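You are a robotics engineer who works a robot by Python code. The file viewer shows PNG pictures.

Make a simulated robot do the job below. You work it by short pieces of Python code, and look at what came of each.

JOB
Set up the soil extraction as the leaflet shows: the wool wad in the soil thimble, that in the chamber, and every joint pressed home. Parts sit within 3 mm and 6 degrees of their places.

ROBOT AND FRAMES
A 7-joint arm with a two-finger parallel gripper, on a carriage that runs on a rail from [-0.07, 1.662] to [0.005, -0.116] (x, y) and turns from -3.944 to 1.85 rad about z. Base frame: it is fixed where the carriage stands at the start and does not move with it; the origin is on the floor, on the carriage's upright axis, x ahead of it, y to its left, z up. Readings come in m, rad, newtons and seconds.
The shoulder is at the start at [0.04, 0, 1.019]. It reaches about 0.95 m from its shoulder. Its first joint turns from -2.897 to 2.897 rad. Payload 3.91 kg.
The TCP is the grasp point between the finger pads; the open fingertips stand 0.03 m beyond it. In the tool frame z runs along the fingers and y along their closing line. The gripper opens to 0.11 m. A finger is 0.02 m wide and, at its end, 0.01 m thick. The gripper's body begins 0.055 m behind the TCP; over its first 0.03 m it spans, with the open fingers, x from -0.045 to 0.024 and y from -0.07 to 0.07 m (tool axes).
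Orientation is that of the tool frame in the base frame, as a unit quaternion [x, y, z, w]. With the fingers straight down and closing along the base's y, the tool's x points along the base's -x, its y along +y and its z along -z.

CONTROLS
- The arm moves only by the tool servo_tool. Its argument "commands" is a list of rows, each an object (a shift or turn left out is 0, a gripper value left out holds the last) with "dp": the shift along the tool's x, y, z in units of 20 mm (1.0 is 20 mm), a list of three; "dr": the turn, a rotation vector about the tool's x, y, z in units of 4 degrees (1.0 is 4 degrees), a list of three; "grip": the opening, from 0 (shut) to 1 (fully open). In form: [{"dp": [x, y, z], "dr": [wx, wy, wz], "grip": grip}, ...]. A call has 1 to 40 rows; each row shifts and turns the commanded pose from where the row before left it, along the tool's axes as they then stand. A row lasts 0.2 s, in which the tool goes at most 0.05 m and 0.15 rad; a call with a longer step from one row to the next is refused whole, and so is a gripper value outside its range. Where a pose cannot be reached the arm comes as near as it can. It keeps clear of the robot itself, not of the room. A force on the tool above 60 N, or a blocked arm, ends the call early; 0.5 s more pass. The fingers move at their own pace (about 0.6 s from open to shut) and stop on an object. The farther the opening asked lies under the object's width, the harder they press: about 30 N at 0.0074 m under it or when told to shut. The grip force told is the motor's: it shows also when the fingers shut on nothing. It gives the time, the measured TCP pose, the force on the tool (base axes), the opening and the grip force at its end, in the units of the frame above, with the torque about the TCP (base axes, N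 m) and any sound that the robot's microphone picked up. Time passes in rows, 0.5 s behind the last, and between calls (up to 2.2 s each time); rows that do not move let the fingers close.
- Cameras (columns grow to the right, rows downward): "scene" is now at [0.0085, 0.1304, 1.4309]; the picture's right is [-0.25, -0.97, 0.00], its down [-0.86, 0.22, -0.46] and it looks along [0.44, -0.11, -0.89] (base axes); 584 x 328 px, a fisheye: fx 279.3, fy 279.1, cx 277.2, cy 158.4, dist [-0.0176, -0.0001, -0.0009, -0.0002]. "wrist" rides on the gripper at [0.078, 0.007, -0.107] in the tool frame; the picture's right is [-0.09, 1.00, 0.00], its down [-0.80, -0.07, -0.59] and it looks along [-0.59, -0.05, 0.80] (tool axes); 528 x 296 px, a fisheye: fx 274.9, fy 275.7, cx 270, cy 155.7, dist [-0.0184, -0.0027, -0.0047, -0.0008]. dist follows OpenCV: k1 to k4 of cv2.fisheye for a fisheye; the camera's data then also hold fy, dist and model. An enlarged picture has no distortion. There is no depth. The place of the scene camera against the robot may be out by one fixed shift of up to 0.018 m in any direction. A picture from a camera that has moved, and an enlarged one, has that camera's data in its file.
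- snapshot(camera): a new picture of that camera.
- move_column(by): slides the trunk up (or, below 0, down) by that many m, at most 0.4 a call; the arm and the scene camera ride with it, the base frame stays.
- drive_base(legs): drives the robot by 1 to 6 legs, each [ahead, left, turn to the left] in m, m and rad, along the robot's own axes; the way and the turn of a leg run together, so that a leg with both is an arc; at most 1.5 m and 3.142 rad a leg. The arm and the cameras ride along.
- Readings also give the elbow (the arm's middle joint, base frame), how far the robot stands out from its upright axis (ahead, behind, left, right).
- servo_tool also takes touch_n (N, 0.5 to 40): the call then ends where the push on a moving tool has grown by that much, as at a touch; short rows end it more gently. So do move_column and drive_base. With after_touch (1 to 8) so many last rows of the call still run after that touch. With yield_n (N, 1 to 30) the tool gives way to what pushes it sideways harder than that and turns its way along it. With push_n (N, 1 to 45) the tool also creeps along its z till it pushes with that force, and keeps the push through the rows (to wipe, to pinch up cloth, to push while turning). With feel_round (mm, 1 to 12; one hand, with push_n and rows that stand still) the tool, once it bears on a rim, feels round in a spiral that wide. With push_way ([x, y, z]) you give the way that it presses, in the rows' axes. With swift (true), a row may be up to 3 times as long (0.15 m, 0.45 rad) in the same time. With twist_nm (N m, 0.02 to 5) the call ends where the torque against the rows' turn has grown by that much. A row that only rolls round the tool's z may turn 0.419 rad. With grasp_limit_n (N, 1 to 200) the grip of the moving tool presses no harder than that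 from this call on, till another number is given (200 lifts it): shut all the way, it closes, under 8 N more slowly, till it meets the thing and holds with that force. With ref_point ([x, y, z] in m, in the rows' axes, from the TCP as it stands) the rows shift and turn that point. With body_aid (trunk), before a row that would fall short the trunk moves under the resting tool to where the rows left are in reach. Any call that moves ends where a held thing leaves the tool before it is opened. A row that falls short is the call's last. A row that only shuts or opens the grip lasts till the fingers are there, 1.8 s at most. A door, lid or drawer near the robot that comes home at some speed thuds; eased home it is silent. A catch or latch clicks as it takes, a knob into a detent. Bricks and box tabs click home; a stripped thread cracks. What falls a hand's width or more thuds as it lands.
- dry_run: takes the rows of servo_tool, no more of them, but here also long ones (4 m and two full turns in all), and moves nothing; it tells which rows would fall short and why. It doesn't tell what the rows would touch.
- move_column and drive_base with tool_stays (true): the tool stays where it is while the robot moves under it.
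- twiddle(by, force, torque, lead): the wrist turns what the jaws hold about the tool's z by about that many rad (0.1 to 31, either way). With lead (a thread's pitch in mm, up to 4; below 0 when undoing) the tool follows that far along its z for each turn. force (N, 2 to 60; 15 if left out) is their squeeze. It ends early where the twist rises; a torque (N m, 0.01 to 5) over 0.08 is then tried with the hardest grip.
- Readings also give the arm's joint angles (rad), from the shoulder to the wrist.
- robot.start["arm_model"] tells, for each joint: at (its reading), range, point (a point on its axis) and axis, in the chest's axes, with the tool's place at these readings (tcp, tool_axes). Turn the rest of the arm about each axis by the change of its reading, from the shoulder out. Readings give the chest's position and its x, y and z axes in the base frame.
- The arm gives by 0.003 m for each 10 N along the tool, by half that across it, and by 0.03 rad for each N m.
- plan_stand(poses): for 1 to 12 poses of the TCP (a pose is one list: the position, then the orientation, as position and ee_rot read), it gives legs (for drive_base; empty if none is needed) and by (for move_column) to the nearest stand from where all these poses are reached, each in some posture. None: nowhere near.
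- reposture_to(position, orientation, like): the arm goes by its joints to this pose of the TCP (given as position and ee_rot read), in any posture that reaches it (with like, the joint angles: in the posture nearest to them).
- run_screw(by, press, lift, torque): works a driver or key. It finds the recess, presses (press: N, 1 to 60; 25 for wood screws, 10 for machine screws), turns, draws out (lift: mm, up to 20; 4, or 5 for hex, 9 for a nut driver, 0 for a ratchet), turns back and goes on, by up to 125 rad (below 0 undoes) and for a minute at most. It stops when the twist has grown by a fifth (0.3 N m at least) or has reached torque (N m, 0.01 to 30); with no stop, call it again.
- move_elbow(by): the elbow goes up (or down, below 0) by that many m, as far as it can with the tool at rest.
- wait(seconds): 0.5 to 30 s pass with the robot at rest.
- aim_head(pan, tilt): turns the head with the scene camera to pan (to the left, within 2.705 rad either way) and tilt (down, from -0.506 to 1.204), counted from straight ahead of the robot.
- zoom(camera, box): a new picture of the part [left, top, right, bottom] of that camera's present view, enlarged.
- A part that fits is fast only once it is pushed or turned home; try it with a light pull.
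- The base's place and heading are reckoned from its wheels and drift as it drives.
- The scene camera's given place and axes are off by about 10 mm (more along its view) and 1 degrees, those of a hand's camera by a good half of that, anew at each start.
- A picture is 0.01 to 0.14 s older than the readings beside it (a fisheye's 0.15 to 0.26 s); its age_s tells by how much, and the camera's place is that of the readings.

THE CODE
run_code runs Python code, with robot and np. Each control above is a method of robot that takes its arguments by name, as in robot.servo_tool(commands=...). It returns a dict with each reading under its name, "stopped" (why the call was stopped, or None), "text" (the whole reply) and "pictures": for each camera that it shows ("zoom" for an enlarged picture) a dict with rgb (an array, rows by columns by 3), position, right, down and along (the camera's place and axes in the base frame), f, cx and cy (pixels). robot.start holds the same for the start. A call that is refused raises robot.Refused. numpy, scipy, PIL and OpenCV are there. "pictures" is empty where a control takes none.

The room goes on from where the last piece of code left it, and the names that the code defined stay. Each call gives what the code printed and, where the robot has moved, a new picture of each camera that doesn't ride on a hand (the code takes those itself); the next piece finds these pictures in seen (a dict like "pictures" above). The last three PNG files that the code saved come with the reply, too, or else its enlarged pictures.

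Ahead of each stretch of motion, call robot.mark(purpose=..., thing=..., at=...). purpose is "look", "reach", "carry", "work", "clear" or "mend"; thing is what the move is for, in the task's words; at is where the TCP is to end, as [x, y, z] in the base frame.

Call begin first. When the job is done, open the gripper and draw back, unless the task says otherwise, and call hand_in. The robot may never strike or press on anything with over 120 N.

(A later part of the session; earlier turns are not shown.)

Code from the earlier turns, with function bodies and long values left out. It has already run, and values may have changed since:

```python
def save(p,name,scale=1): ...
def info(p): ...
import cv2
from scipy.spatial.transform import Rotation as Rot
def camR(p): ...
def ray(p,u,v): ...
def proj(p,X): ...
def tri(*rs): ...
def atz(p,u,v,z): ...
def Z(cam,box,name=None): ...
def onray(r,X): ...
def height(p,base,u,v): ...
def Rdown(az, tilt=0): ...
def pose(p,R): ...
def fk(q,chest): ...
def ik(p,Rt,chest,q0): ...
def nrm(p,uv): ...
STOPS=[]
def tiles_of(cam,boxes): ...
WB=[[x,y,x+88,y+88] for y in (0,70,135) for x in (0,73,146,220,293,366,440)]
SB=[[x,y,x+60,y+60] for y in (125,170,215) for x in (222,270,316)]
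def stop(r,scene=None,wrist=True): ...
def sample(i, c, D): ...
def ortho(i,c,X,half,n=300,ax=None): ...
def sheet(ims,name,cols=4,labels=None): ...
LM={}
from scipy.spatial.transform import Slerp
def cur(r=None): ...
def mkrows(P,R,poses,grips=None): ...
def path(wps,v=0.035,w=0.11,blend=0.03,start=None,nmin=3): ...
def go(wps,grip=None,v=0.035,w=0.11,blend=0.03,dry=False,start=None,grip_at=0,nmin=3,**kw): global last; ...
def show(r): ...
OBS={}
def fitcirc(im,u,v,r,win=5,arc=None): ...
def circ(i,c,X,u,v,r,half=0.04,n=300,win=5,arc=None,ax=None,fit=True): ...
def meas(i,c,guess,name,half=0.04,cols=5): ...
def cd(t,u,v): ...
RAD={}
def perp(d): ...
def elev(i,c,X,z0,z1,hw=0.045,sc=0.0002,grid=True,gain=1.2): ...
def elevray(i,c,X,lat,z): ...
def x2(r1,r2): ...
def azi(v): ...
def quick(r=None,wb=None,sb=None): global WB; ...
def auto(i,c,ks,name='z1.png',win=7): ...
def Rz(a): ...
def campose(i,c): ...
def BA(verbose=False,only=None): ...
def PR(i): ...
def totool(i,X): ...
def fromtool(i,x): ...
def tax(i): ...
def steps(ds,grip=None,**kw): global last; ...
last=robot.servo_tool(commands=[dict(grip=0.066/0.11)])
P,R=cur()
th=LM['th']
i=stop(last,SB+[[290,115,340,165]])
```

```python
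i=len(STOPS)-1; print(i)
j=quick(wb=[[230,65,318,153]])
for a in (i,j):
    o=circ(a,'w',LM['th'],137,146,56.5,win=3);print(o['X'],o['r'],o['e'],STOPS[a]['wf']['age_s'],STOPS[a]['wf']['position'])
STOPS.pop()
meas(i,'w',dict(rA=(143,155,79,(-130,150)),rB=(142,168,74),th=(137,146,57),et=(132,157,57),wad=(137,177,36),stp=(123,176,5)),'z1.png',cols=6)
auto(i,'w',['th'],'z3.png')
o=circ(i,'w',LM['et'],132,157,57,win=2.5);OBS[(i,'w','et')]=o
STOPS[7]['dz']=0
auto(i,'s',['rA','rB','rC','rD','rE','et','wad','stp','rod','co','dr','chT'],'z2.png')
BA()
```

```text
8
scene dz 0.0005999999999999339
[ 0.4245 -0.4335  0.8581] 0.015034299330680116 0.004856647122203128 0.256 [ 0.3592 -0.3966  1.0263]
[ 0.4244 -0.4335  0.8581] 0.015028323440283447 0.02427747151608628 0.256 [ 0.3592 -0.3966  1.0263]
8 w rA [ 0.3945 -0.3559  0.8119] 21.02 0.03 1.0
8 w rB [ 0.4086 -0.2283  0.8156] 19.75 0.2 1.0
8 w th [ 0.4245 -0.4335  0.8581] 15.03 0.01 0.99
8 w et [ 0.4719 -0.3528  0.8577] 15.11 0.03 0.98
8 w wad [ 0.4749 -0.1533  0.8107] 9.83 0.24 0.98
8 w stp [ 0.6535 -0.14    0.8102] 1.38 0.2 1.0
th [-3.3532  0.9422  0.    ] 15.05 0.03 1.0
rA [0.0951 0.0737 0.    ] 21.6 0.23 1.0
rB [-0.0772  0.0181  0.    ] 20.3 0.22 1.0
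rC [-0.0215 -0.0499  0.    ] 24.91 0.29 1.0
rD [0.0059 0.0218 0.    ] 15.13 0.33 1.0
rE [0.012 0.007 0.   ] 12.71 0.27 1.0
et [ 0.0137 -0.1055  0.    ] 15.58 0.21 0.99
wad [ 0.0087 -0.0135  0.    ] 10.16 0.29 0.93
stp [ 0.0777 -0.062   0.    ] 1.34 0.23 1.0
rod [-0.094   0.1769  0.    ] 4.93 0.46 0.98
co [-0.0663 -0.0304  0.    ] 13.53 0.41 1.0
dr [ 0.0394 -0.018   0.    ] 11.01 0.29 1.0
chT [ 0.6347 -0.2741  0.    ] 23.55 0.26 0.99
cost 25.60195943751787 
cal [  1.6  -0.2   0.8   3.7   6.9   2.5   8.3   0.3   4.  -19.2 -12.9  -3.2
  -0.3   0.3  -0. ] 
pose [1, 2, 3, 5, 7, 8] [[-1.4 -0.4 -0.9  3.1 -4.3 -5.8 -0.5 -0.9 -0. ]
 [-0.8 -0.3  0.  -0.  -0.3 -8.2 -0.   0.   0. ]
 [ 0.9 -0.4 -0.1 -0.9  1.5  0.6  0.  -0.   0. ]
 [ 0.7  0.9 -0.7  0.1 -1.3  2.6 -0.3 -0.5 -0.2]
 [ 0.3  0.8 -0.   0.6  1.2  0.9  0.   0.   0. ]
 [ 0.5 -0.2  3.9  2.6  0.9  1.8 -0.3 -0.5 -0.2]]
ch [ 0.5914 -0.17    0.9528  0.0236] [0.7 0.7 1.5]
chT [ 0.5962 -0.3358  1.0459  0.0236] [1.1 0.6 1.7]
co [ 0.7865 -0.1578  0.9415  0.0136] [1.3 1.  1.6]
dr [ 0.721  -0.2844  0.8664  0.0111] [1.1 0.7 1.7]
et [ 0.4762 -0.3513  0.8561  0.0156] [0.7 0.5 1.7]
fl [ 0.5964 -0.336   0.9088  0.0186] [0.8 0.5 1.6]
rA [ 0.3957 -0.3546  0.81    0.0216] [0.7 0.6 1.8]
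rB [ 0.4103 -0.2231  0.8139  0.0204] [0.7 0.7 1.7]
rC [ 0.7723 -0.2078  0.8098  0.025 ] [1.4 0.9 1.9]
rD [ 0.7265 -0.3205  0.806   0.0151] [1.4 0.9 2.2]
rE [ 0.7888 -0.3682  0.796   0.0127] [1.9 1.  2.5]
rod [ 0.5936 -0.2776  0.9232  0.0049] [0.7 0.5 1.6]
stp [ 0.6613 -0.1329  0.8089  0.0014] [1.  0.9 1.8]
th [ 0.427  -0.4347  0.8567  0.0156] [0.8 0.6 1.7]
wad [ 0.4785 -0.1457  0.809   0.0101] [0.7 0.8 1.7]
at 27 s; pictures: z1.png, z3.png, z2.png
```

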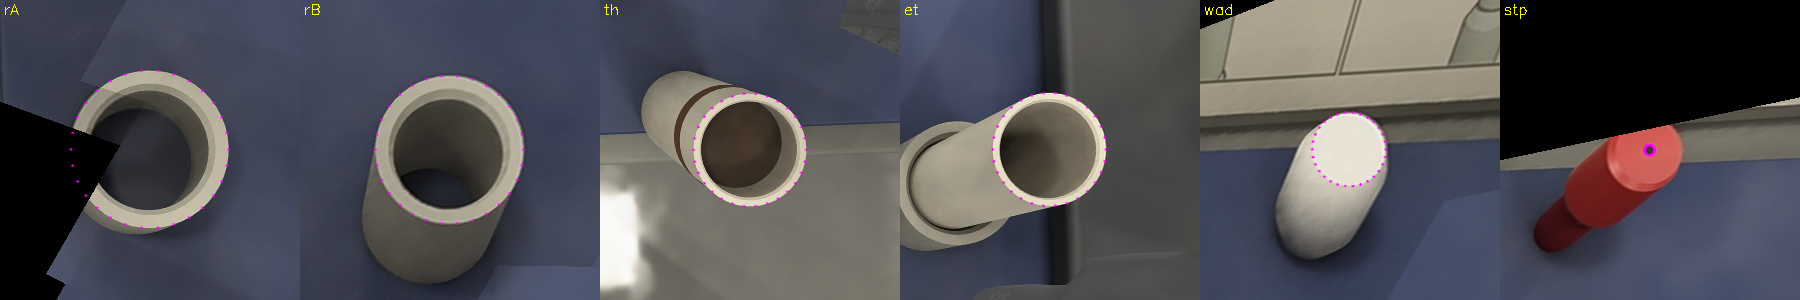

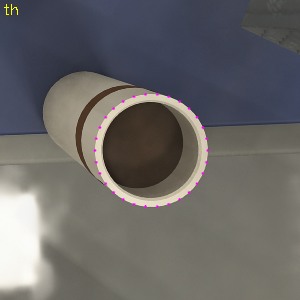

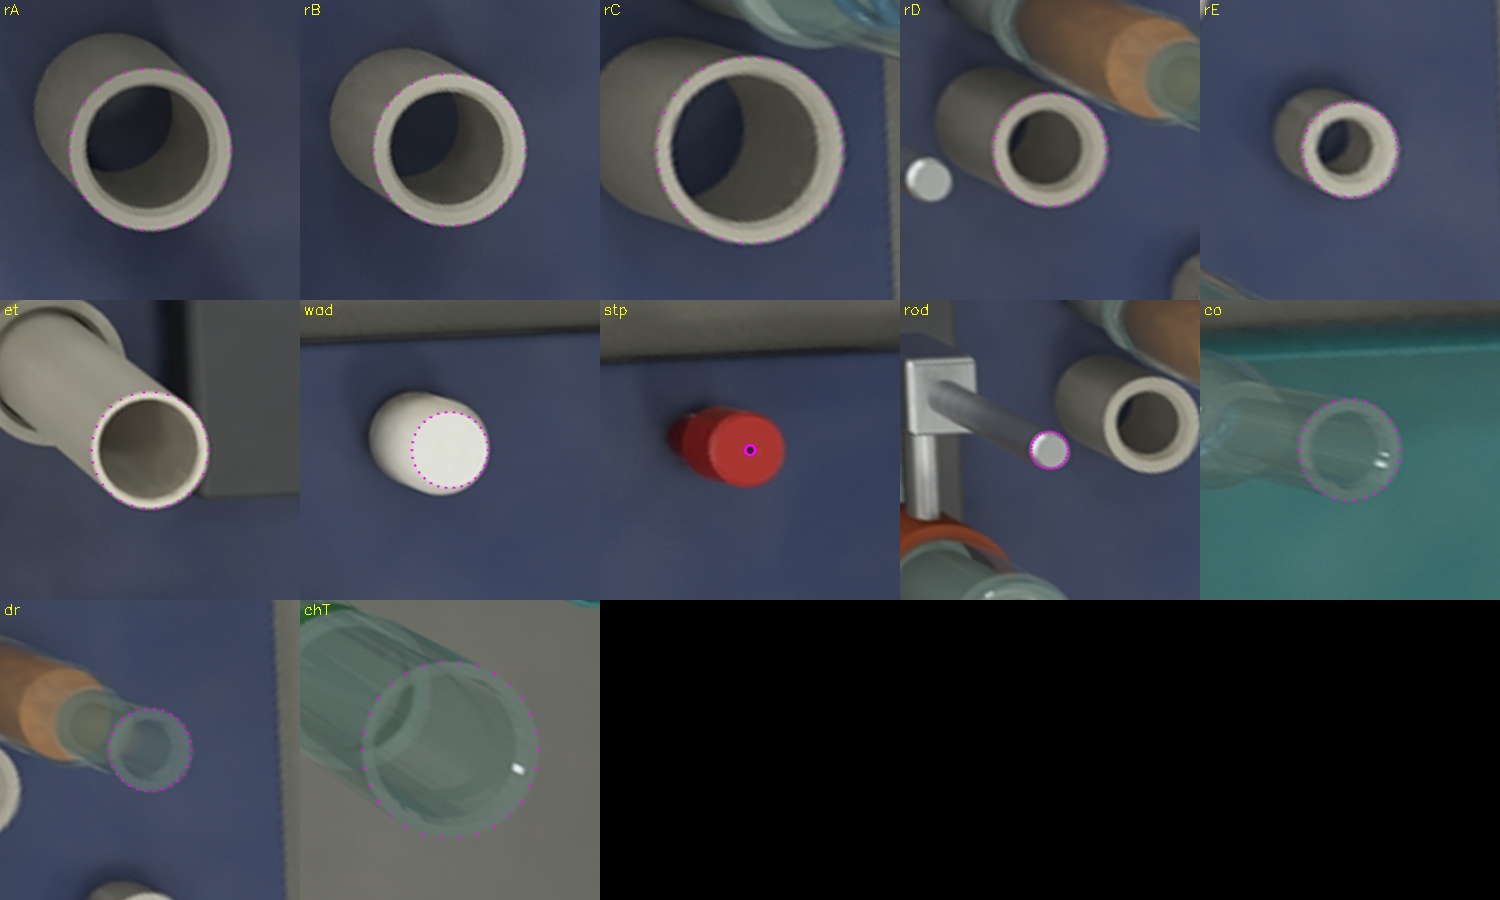

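```python
import inspect
def go(wps,grip=None,v=0.035,w=0.11,blend=0.03,dry=False,start=None,grip_at=0,nmin=3,tail=1,**kw):
    global last
    P,R,ps=path(wps,v,w,blend,start,nmin); ps=ps+[ps[-1]]*tail
    g=[None]*len(ps)
    if grip is not None: g[min(grip_at,len(ps)-1)]=grip/0.11
    rows=mkrows(P,R,ps,g)
    if dry: print(len(rows),robot.dry_run(commands=rows)['text']); return
    last=robot.servo_tool(commands=rows,**kw); show(last)
    p,Rr=cur(); print('err mm',(p-ps[-1][0])*1000,'deg',np.degrees(Rot.from_matrix(Rr@ps[-1][1].T).as_rotvec()))
    return last
def locate(i,k,X=None,r=None,ax=None,arc=None,win=4):
    # circle's 3D centre from one wrist view, by its known radius
    X=np.array(LM[k] if X is None else X); r=r or RAD[k]
    for wn in (win,2.5):
        o=circ(i,'w',X,149.5,149.5,r/(0.08/300),win=wn,ax=ax,arc=arc);c,R=campose(i,'w');X=c+R@o['d']*r/o['ang']
    return X,o
robot.mark(purpose='reach',thing='soil thimble',at=[0.4272,-0.4345,0.8765])
go([([0.4272,-0.4345,0.8765],Rdown(-25))],v=0.016,grip=0.046)
i=quick(wb=[[230,90,318,178],[380,90,468,178],[310,0,398,88],[440,0,528,88]])
auto(i,'w',['th','et'],'z2.png')
X,o=locate(i,'th',OBS[(i,'w','th')]['X']);print(totool(i,X))
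save(STOPS[i]['wf'],'z1.png',2)
```

```text
time_s: 27.7
position: [0.4312, -0.4346, 0.8875]
ee_rot: [0.218, 0.976, 0.008, 0.005]
wrist_force: [1.0, 5.1, 29.3]
ft_torque: [0.85, -0.25, -0.03]
opening: 0.0472
finger_force: 2.8
joint angles: [0.754, 0.731, 0.066, 1.852, -0.047, 0.56, -0.225]
elbow: [0.2519, -0.3031, 1.3766]
joints allow a turn about the tool's z of: [4.189, -3.665]
trunk travel left (down, up): [-0.564, 0.026]
chest position: [0.0032, -0.1114, 1.1196]
stopped: None
err mm [ 4.  -0.1 11. ] deg [ 0.7709 -0.7577 -0.1819]
scene dz 0.0008999999999999009
th [-3.1375  4.4418  0.    ] 15.28 0.89 0.28
et [2.2149 0.0036 0.    ] 15.86 0.23 0.98
[0.0047 0.0022 0.0393]
at 28 s; pictures: scene, z2.png, z1.png
```

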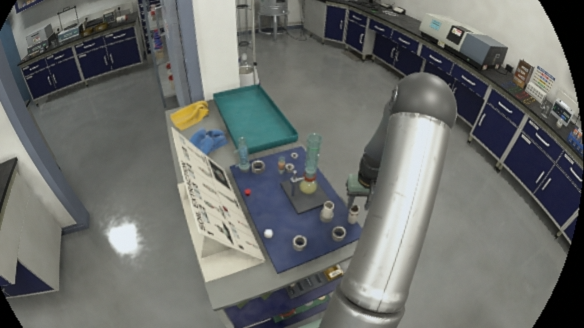

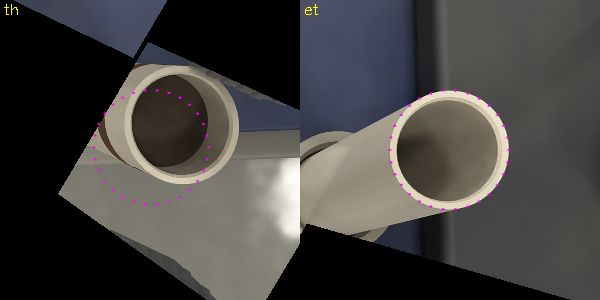

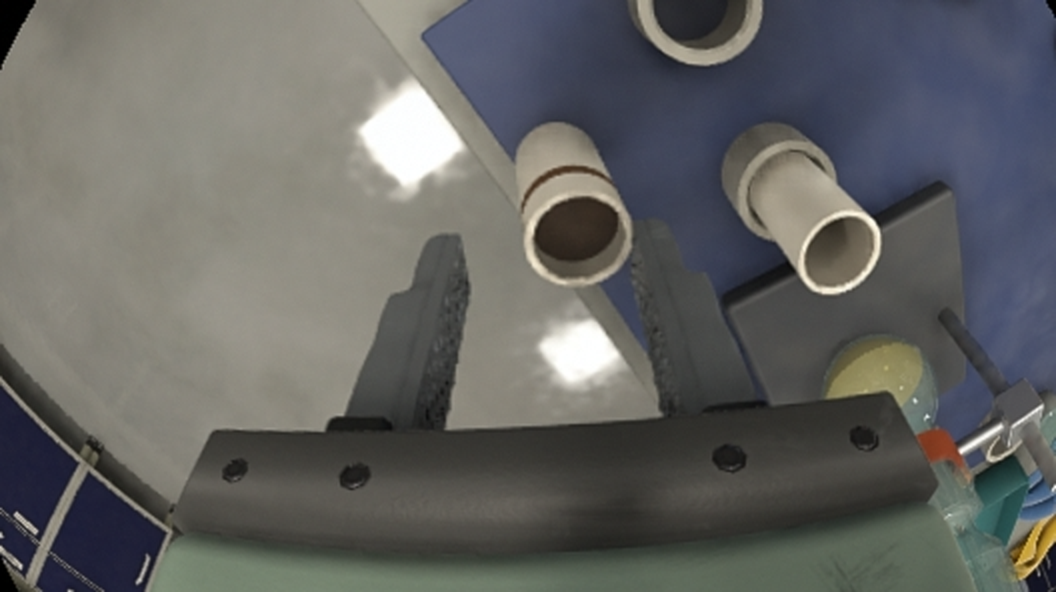

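```python
del OBS[(9,'w','th')]
STOPS[9]['w']+=tiles_of('wrist',WB)
STOPS[9]['s']=tiles_of('scene',[[330,185,380,235]]); STOPS[9]['dz']=0
t=Z('wrist',[240,50,345,155],'z1.png')
save(STOPS[9]['s'][0],'z2.png')
b=[*LM['th'][:2],0.7875]
sheet([ortho(0,'w',b,0.05,400),ortho(0,'s',b,0.05,400),ortho(8,'w',b,0.05,400),ortho(8,'s',b,0.05,400),ortho(9,'w',b,0.05,400),ortho(9,'s',b,0.05,400)],'z3.png',3,['0w','0s','8w','8s','9w','9s'])
```

```text
at 28 s; pictures: z1.png, z2.png, z3.png
```

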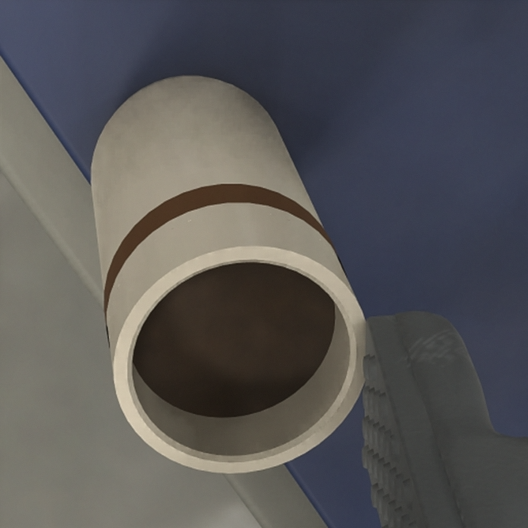

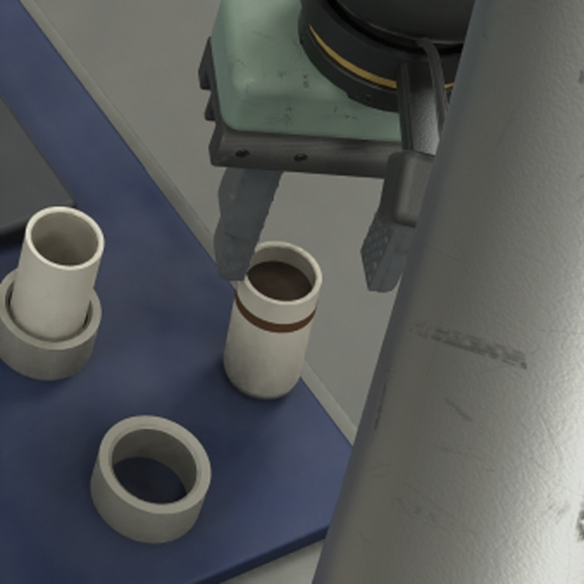

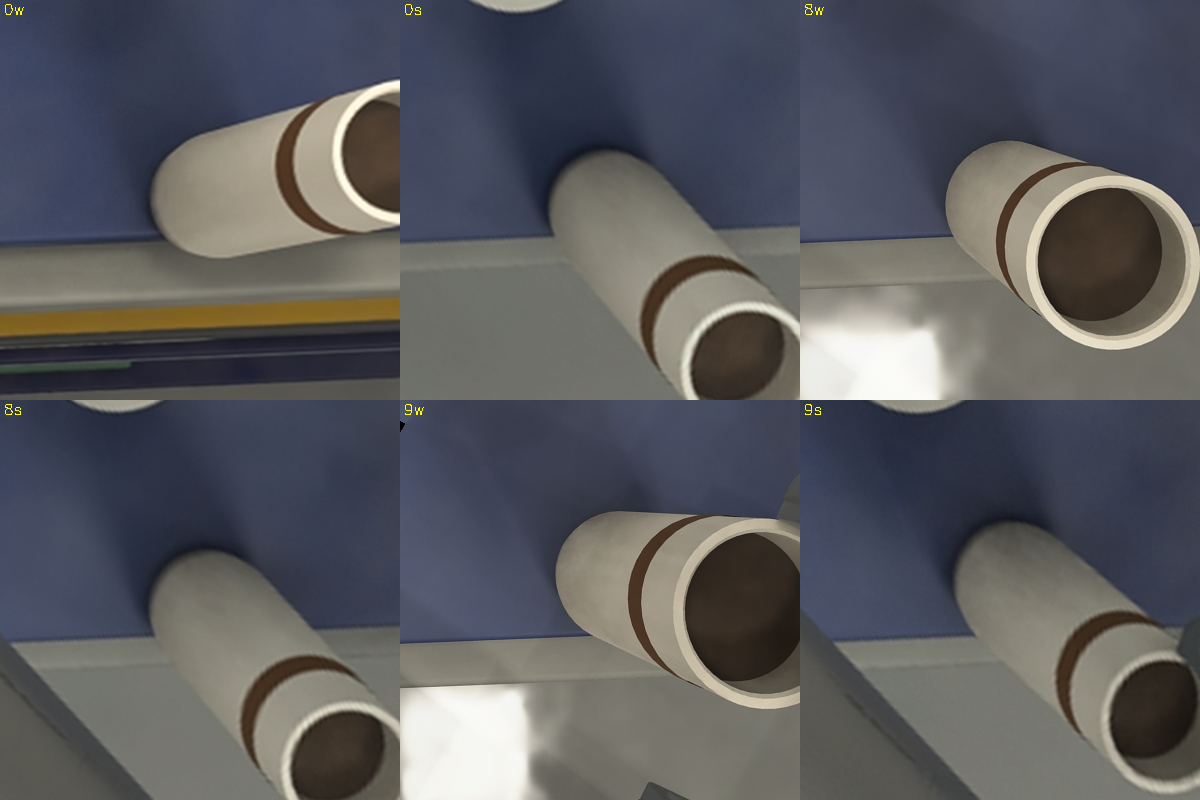

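```python
robot.mark(purpose='mend',thing='soil thimble',at=[0.4272,-0.4345,0.895])
steps([[0,0,0.004],[0,0,0.004],[0,0,0.003],[0,0,0.003],[0,0,0.003],[0,0,0.002],[0,0,0]])
i=quick(wb=[[230,40,330,150],[240,70,328,158],[360,70,448,158],[310,0,398,88],[440,0,528,88]],sb=[[330,185,380,235]]);STOPS[i]['dz']=0
save(STOPS[i]['wf'],'z1.png',2)
sheet([ortho(i,'w',LM['th'],0.04),ortho(i,'s',LM['th'],0.04),ortho(i,'w',LM['et'],0.04),ortho(i,'w',LM['rA'],0.04)],'z2.png')
```

```text
time_s: 29.2
position: [0.4274, -0.4333, 0.8934]
ee_rot: [0.219, 0.976, -0.001, 0.0]
wrist_force: [-0.2, 0.0, 0.0]
ft_torque: [0.0, -0.02, -0.01]
opening: 0.046
finger_force: 0.0
joint angles: [0.731, 0.709, 0.045, 1.871, -0.059, 0.564, -0.206]
elbow: [0.2506, -0.2961, 1.385]
joints allow a turn about the tool's z of: [4.189, -3.665]
trunk travel left (down, up): [-0.564, 0.026]
chest position: [0.0037, -0.1117, 1.1188]
stopped: None
moved [-3.8  1.3  5.9]
at 29 s; pictures: scene, z1.png, z2.png
```

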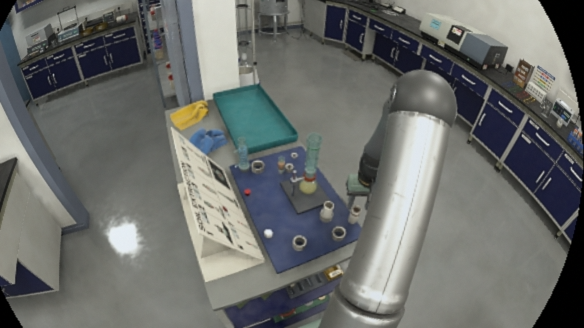

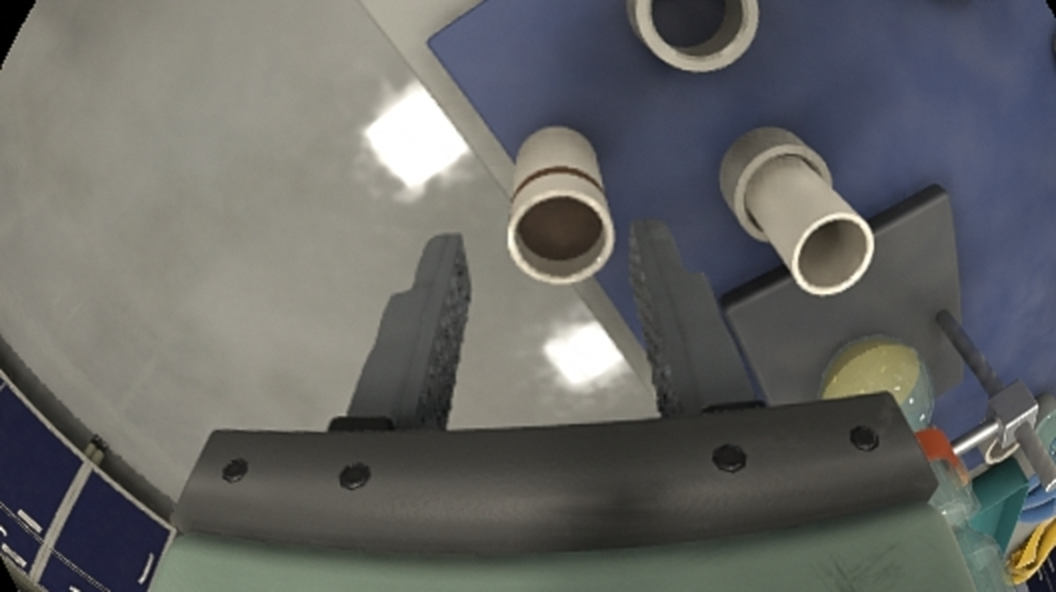

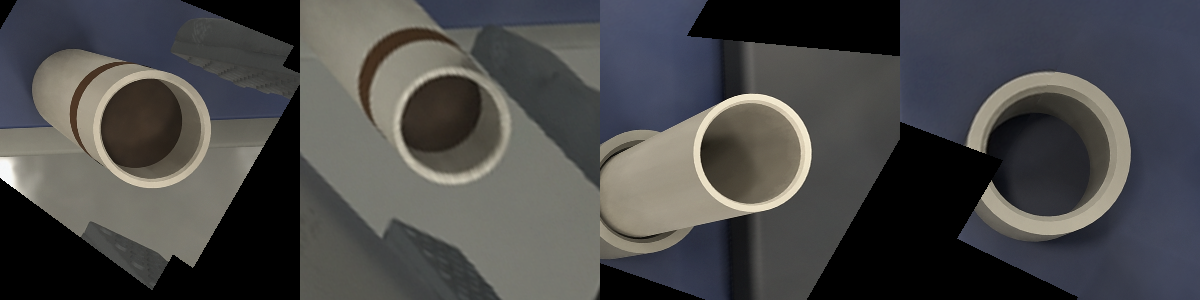

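```python
X,o=locate(10,'th',LM['th']+[0.0005,0.0055,0]);d=totool(10,X);print(X,d,o['e'])
robot.mark(purpose='reach',thing='soil thimble',at=[float(X[0]),float(X[1]),0.876])
P,R=cur();D=X+[0,0,0.019]-P
steps([[D[0]*.6,D[1]*.6,-0.001],[D[0]*.4,D[1]*.4,-0.002]]+[[0,0,(D[2]+0.003)/4]]*4+[[0,0,0]],grip=0.056,touch_n=3)
i=quick(wb=[[230,90,318,178],[230,50,318,138]])
X,o=locate(i,'th',X,win=6);print(X,totool(i,X),o['e'])
save(STOPS[i]['wf'],'z1.png',2)
```

```text
[ 0.4268 -0.4288  0.8582] [0.0025 0.0039 0.0352] 0.03686031407656287
time_s: 30.7
position: [0.4284, -0.4295, 0.8779]
ee_rot: [0.219, 0.976, -0.001, 0.0]
wrist_force: [0.0, -0.3, -1.0]
ft_torque: [0.01, 0.0, 0.03]
opening: 0.0564
finger_force: 0.0
joint angles: [0.726, 0.738, 0.042, 1.876, -0.061, 0.527, -0.202]
elbow: [0.2561, -0.2992, 1.376]
joints allow a turn about the tool's z of: [4.189, -3.665]
trunk travel left (down, up): [-0.564, 0.026]
chest position: [0.0038, -0.1118, 1.1189]
stopped: None
moved [  1.    3.8 -15.5]
scene dz 0.0005999999999999339
[ 0.4343 -0.432   0.8446] [-0.0063  0.0003  0.0333] 0.5426104488517964
at 31 s; pictures: scene, z1.png
```

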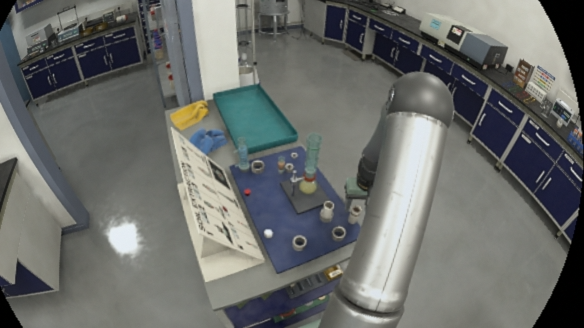

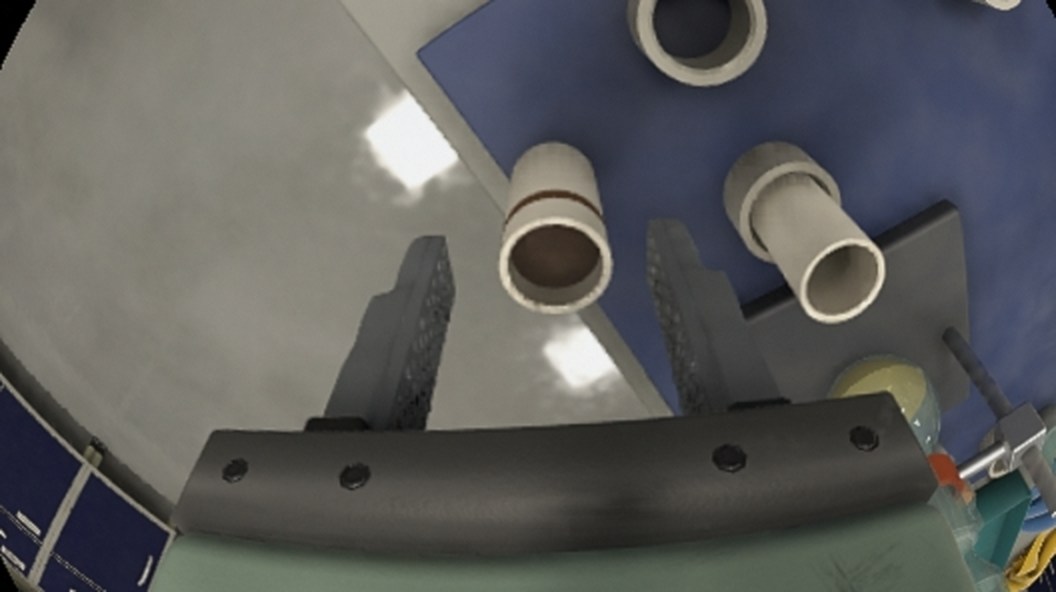

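```python
def hough(i,c,X,r,ax=None,rng_=14,arc=None):
    sc=0.08/300;im=cv2.GaussianBlur(ortho(i,c,X,0.04,300,ax),(0,0),1.0);best=(-1,)
    th=np.radians(np.arange(0,360,5) if arc is None else np.arange(*arc,3));du,dv=np.meshgrid(np.arange(-rng_,rng_+1),np.arange(-rng_,rng_+1));du=du.ravel();dv=dv.ravel()
    def smp(rr): return cv2.remap(im,(149.5+du[:,None]+rr*np.cos(th)).astype(np.float32),(149.5+dv[:,None]-rr*np.sin(th)).astype(np.float32),cv2.INTER_LINEAR)
    for rr in r/sc+np.array([-1,0,1]):
        s=np.sqrt(np.linalg.norm(smp(rr+1)-smp(rr-1),axis=2)).mean(1);j=s.argmax()
        if s[j]>best[0]: best=(s[j],149.5+du[j],149.5+dv[j],rr)
    return circ(i,c,X,*best[1:],win=2.5,ax=ax,arc=arc)
def locate(i,k,X=None,r=None,ax=None,arc=None,rng_=14):
    X=np.array(LM[k] if X is None else X); r=r or RAD[k]
    o=hough(i,'w',X,r,ax,rng_,arc);c,R=campose(i,'w');return c+R@o['d']*r/o['ang'],o
X,o=locate(11,'th',[0.4268,-0.4288,0.8582]);d=totool(11,X);print(X,d,o['e'])
assert abs(d[0])<0.003 and abs(d[1])<0.002
last=robot.servo_tool(commands=[dict(grip=0.036/0.11),dict(grip=0.0)],grasp_limit_n=12); show(last)
i=quick(wb=[[230,90,318,178],[230,50,318,138]])
X,o=locate(i,'th',X);print(X,totool(i,X),o['e'])
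save(STOPS[i]['wf'],'z1.png',2)
```

```text
[ 0.4293 -0.4278  0.8547] [-0.0001  0.002   0.0232] 0.011881441852644059
time_s: 32.5
position: [0.4286, -0.429, 0.8782]
ee_rot: [0.219, 0.976, -0.001, 0.0]
wrist_force: [0.5, -0.2, 0.1]
mean force: [0.01, 0.1, 0.11]
ft_torque: [0.0, -0.02, -0.02]
opening: 0.03
finger_force: 11.7
joint angles: [0.724, 0.737, 0.042, 1.878, -0.061, 0.527, -0.201]
elbow: [0.2571, -0.2963, 1.3753]
joints allow a turn about the tool's z of: [4.189, -3.665]
trunk travel left (down, up): [-0.564, 0.026]
chest position: [0.0037, -0.1117, 1.1189]
stopped: None
scene dz 0.0005999999999999339
[ 0.4335 -0.4313  0.8507] [-0.0054  0.0001  0.0275] 0.5064261128920968
at 33 s; pictures: scene, z1.png
```

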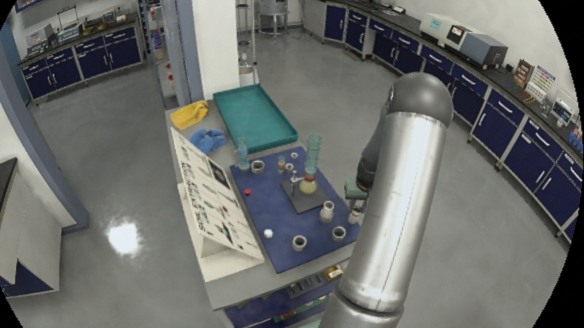

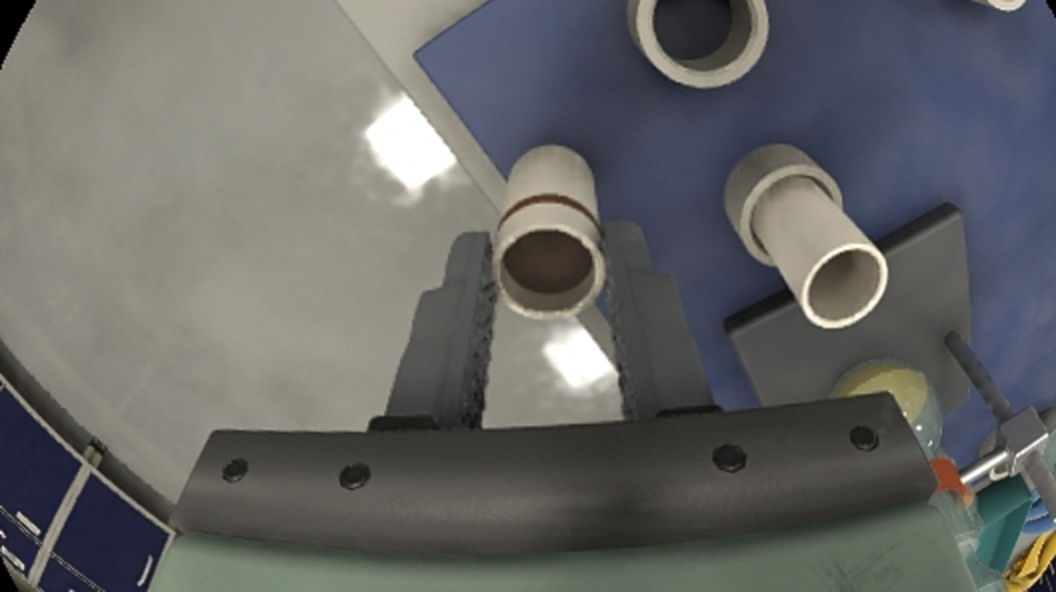

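```python
i=12
STOPS[i]['s']=tiles_of('scene',[[330,185,380,235]]); STOPS[i]['dz']=0
o=circ(i,'w',fromtool(i,[0,0,0.022]),149.5,152,58.5,win=2.5,ax=tax(i));c,R=campose(i,'w');X=c+R@o['d']*RAD['th']/o['ang'];print(totool(i,X),o['e'],o['r'])
def ringov(i,c,X,r,half=0.025,n=500,ax=None,rs=()):
    im=np.ascontiguousarray(np.clip(ortho(i,c,X,half,n,ax)*1.15,0,255).astype(np.uint8));sc=2*half/n
    for rr in (r,)+tuple(rs):
        for t in np.radians(np.arange(0,360,10)): cv2.circle(im,(int(round((n-1)/2+rr/sc*np.cos(t))),int(round((n-1)/2+rr/sc*np.sin(t)))),1,(255,0,255),-1)
    return im
sheet([ringov(i,'w',fromtool(i,[0,0,0.022]),0.0156,ax=tax(i)),ringov(i,'w',fromtool(i,[0,0,0.088]),0.0156,ax=tax(i))],'z1.png',2)
save(STOPS[i]['s'][0],'z2.png')
```

```text
[ 0.     -0.0002  0.0203] 0.2748831798813427 0.015756487794218333
at 33 s; pictures: z1.png, z2.png
```

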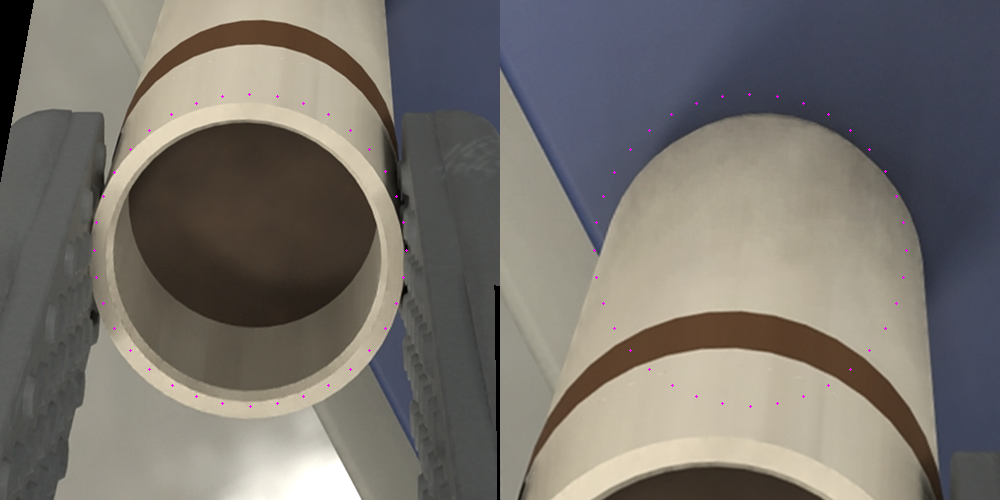

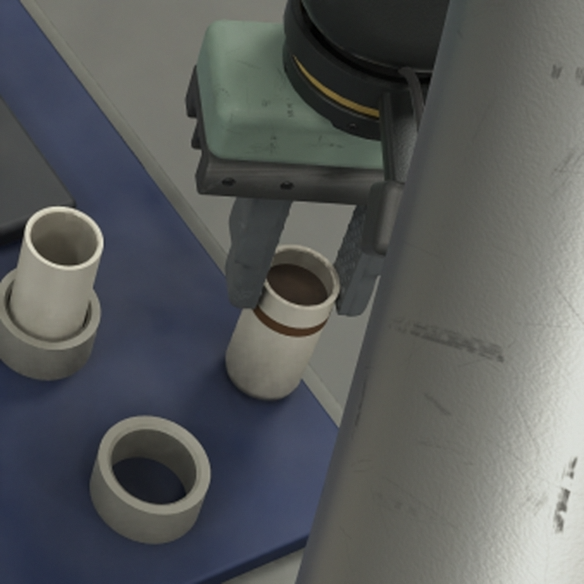

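```python
c=LM['chT'].copy()
robot.mark(purpose='carry',thing='soil thimble',at=[float(c[0]),float(c[1]),1.079])
P,R=cur()
go([(P+[0,0,0.06],R),([0.52,-0.38,1.165],Rdown(-25)),([c[0],c[1],1.18],Rdown(-25)),([c[0],c[1],1.149],Rdown(-25))],blend=0.025,v=0.033)
SB2=[[285,150,335,200],[290,115,340,165],[295,80,345,130],[235,140,295,200]]
def quick(r=None,wb=None,sb=None):
    global WB
    keep=WB; WB=wb if wb is not None else [[x,y,x+88,y+88] for y in (0,65,130) for x in (160,230,300)]
    i=stop(r or last,sb); WB=keep
    dz=float(STOPS[i]['sf']['position'][2]-STOPS[0]['sf']['position'][2])
    if abs(dz)>0.003: STOPS[i]['dz']=dz; print('scene dz',dz)
    return i
i=quick(sb=SB2)
save(STOPS[i]['wf'],'z1.png',2)
sheet([ringov(i,'w',fromtool(i,[0,0,0.0203]),0.0156,ax=tax(i)),ringov(i,'w',fromtool(i,[0,0,0.088]),0.0156,ax=tax(i)),ringov(i,'w',c,0.0236,half=0.03,ax=tax(i))],'z2.png',3)
sheet([elev(i,'s',c,1.0,1.16,0.04,0.00015)],'z3.png',1)
```

```text
time_s: 36.3
position: [0.5959, -0.3343, 1.1472]
ee_rot: [0.214, 0.977, -0.002, 0.0]
wrist_force: [-1.2, -0.2, -1.0]
ft_torque: [-0.01, 0.0, -0.01]
opening: 0.03
finger_force: 11.2
joint angles: [0.454, 0.578, 0.112, 1.281, -0.066, 1.286, 0.093]
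elbow: [0.2602, -0.2119, 1.4181]
joints allow a turn about the tool's z of: [3.142, -3.491]
trunk travel left (down, up): [-0.564, 0.026]
chest position: [0.0037, -0.1117, 1.1189]
stopped: None
err mm [-0.2928  1.4535 -1.8   ] deg [-0.2237  0.0496  0.2903]
at 36 s; pictures: scene, z1.png, z2.png, z3.png
```

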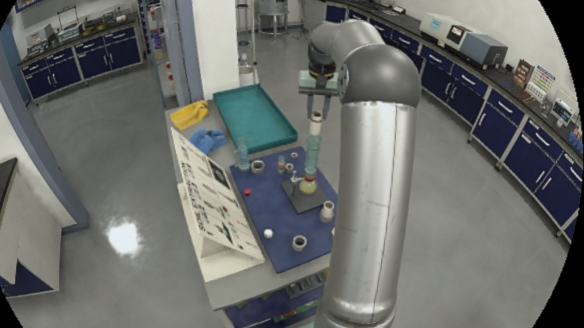

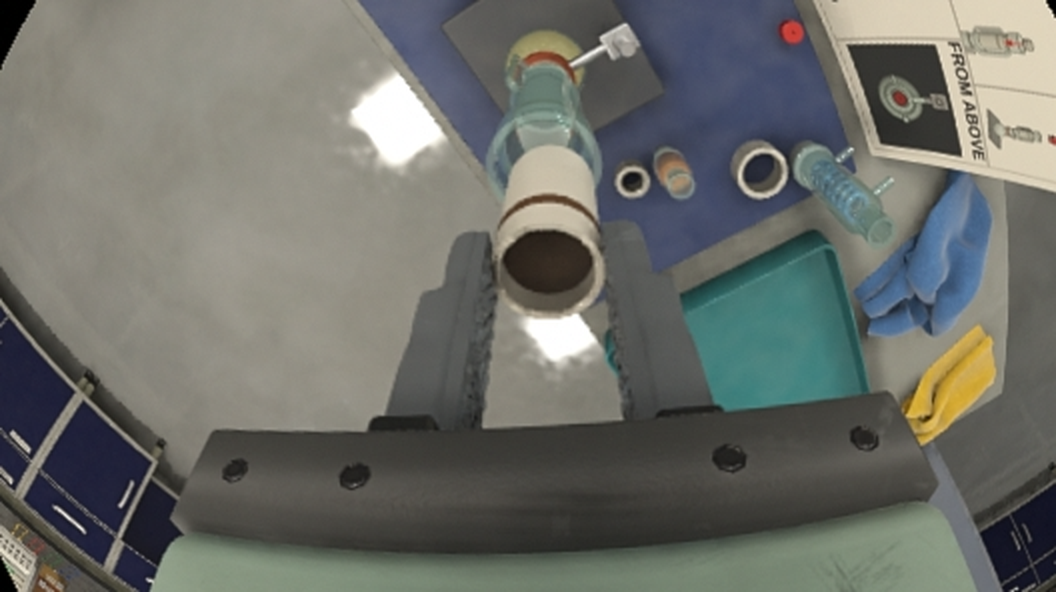

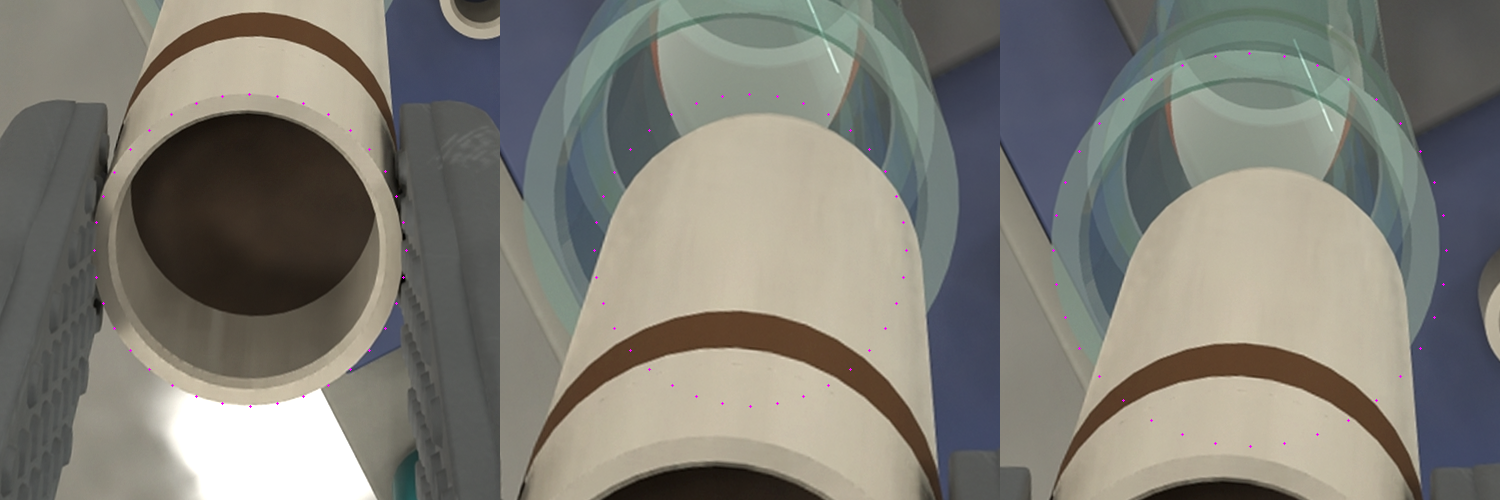

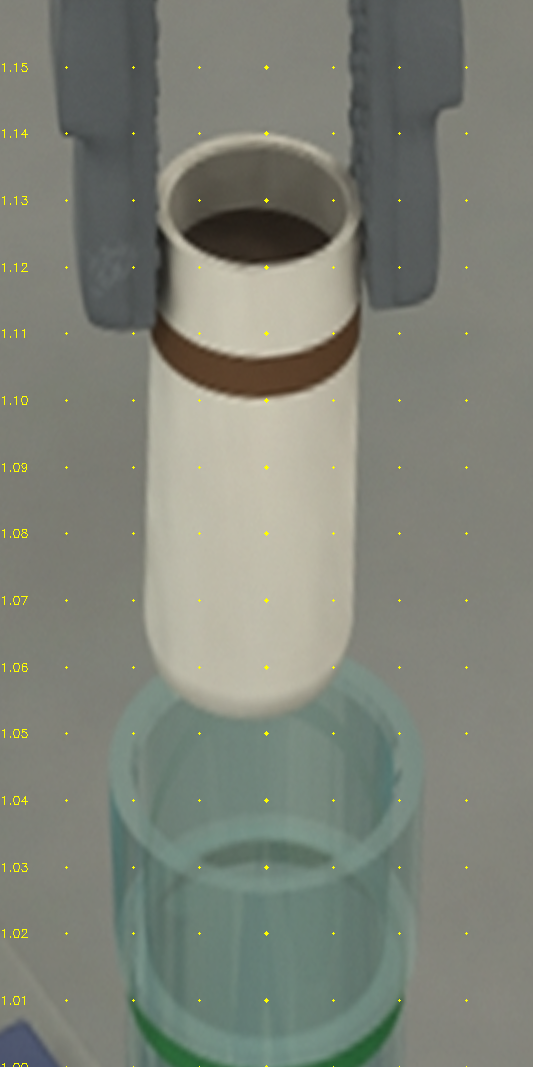

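```python
i=13
Xc,o=locate(i,'chT',ax=tax(i),arc=(-10,190));ct=totool(i,Xc);print(Xc,ct,o['e'])
P,R=cur()
top=np.array([0,-0.0002,0.0203]);bot=np.array([0,0.0013,0.088]);a=R@(bot-top);a/=np.linalg.norm(a);print(a)
def align(a,b): 
    v=np.cross(a,b);s=np.linalg.norm(v);return Rot.from_rotvec(v/s*np.arctan2(s,a@b)).as_matrix()
Rn=align(a,np.array([0,0,-1.]))@R
Pn=np.array([Xc[0],Xc[1],0])-(Rn@top)*[1,1,0];print(Pn,P)
poses=[(Pn*0.6+0.4*P*[1,1,0]+[0,0,P[2]-0.004],Slerp([0,1],Rot.from_matrix([R,Rn]))(0.6).as_matrix())]+[(Pn+[0,0,z],Rn) for z in np.linspace(P[2]-0.008,1.078,13)]
last=robot.servo_tool(commands=mkrows(P,R,poses+[poses[-1]]),touch_n=3);show(last)
i=quick(sb=SB2[:3])
save(STOPS[i]['wf'],'z1.png',2)
sheet([elev(i,'s',LM['chT'],0.93,1.09,0.04,0.00015)],'z3.png',1)
```

```text
[ 0.5963 -0.3365  1.0431] [-0.0012 -0.0015  0.1041] 0.014868536688744882
[ 0.0084  0.0162 -0.9998]
[ 0.5966 -0.3359  0.    ] [ 0.5959 -0.3343  1.1472]
time_s: 39.7
position: [0.5958, -0.3372, 1.0797]
ee_rot: [0.216, 0.976, -0.008, 0.0]
wrist_force: [0.3, 1.1, -0.8]
ft_torque: [0.01, -0.03, 0.02]
opening: 0.03
finger_force: 11.9
joint angles: [0.464, 0.632, 0.129, 1.384, -0.103, 1.131, 0.117]
elbow: [0.274, -0.2231, 1.4014]
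joints allow a turn about the tool's z of: [3.491, -3.665]
trunk travel left (down, up): [-0.564, 0.026]
chest position: [0.0038, -0.1117, 1.1185]
stopped: None
at 40 s; pictures: scene, z1.png, z3.png
```

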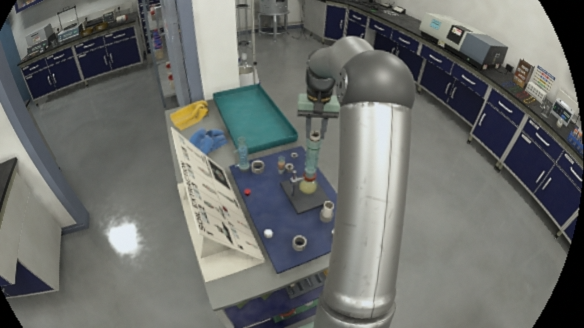

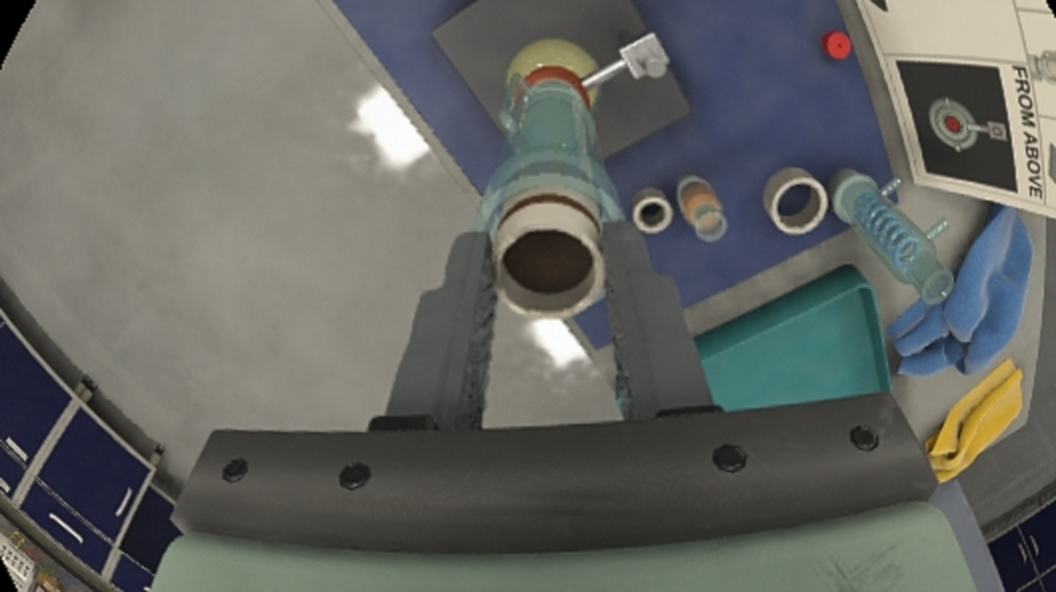

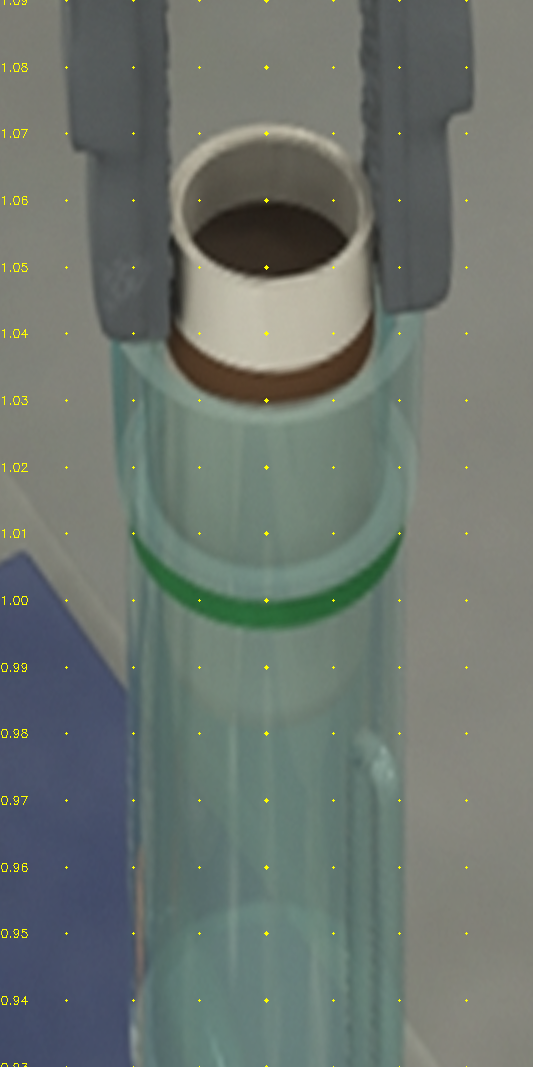

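```python
robot.mark(purpose='clear',thing='soil thimble',at=list(map(float,cur()[0]-[0,0,0.002])))
last=robot.servo_tool(commands=[dict(dp=[0,0.02,0.1]),dict(grip=0.056/0.11),dict()]);show(last)
i=quick(wb=[[x,y,x+88,y+88] for y in (0,60,110) for x in (230,300,370,430)],sb=SB2)
save(STOPS[i]['wf'],'z1.png',2)
sheet([elev(i,'s',LM['chT'],0.90,1.07,0.04,0.00015),elev(8,'s',LM['chT'],0.90,1.07,0.04,0.00015)],'z3.png',2)
sheet([ringov(i,'w',[*LM['chT'][:2],z],r,half=0.03,ax=tax(i)) for z,r in ((1.046,0.0236),(1.004,0.0156))],'z2.png',2)
```

```text
time_s: 40.6
position: [0.596, -0.3372, 1.077]
ee_rot: [0.215, 0.977, -0.008, -0.001]
wrist_force: [0.2, 0.3, 0.5]
mean force: [0.2, -0.15, 0.26]
ft_torque: [-0.03, -0.03, -0.03]
opening: 0.0561
finger_force: 0.0
joint angles: [0.464, 0.634, 0.129, 1.388, -0.103, 1.127, 0.117]
elbow: [0.2759, -0.2215, 1.403]
joints allow a turn about the tool's z of: [3.491, -3.665]
trunk travel left (down, up): [-0.564, 0.026]
chest position: [0.0038, -0.1117, 1.1185]
stopped: None
at 41 s; pictures: scene, z1.png, z3.png, z2.png
```

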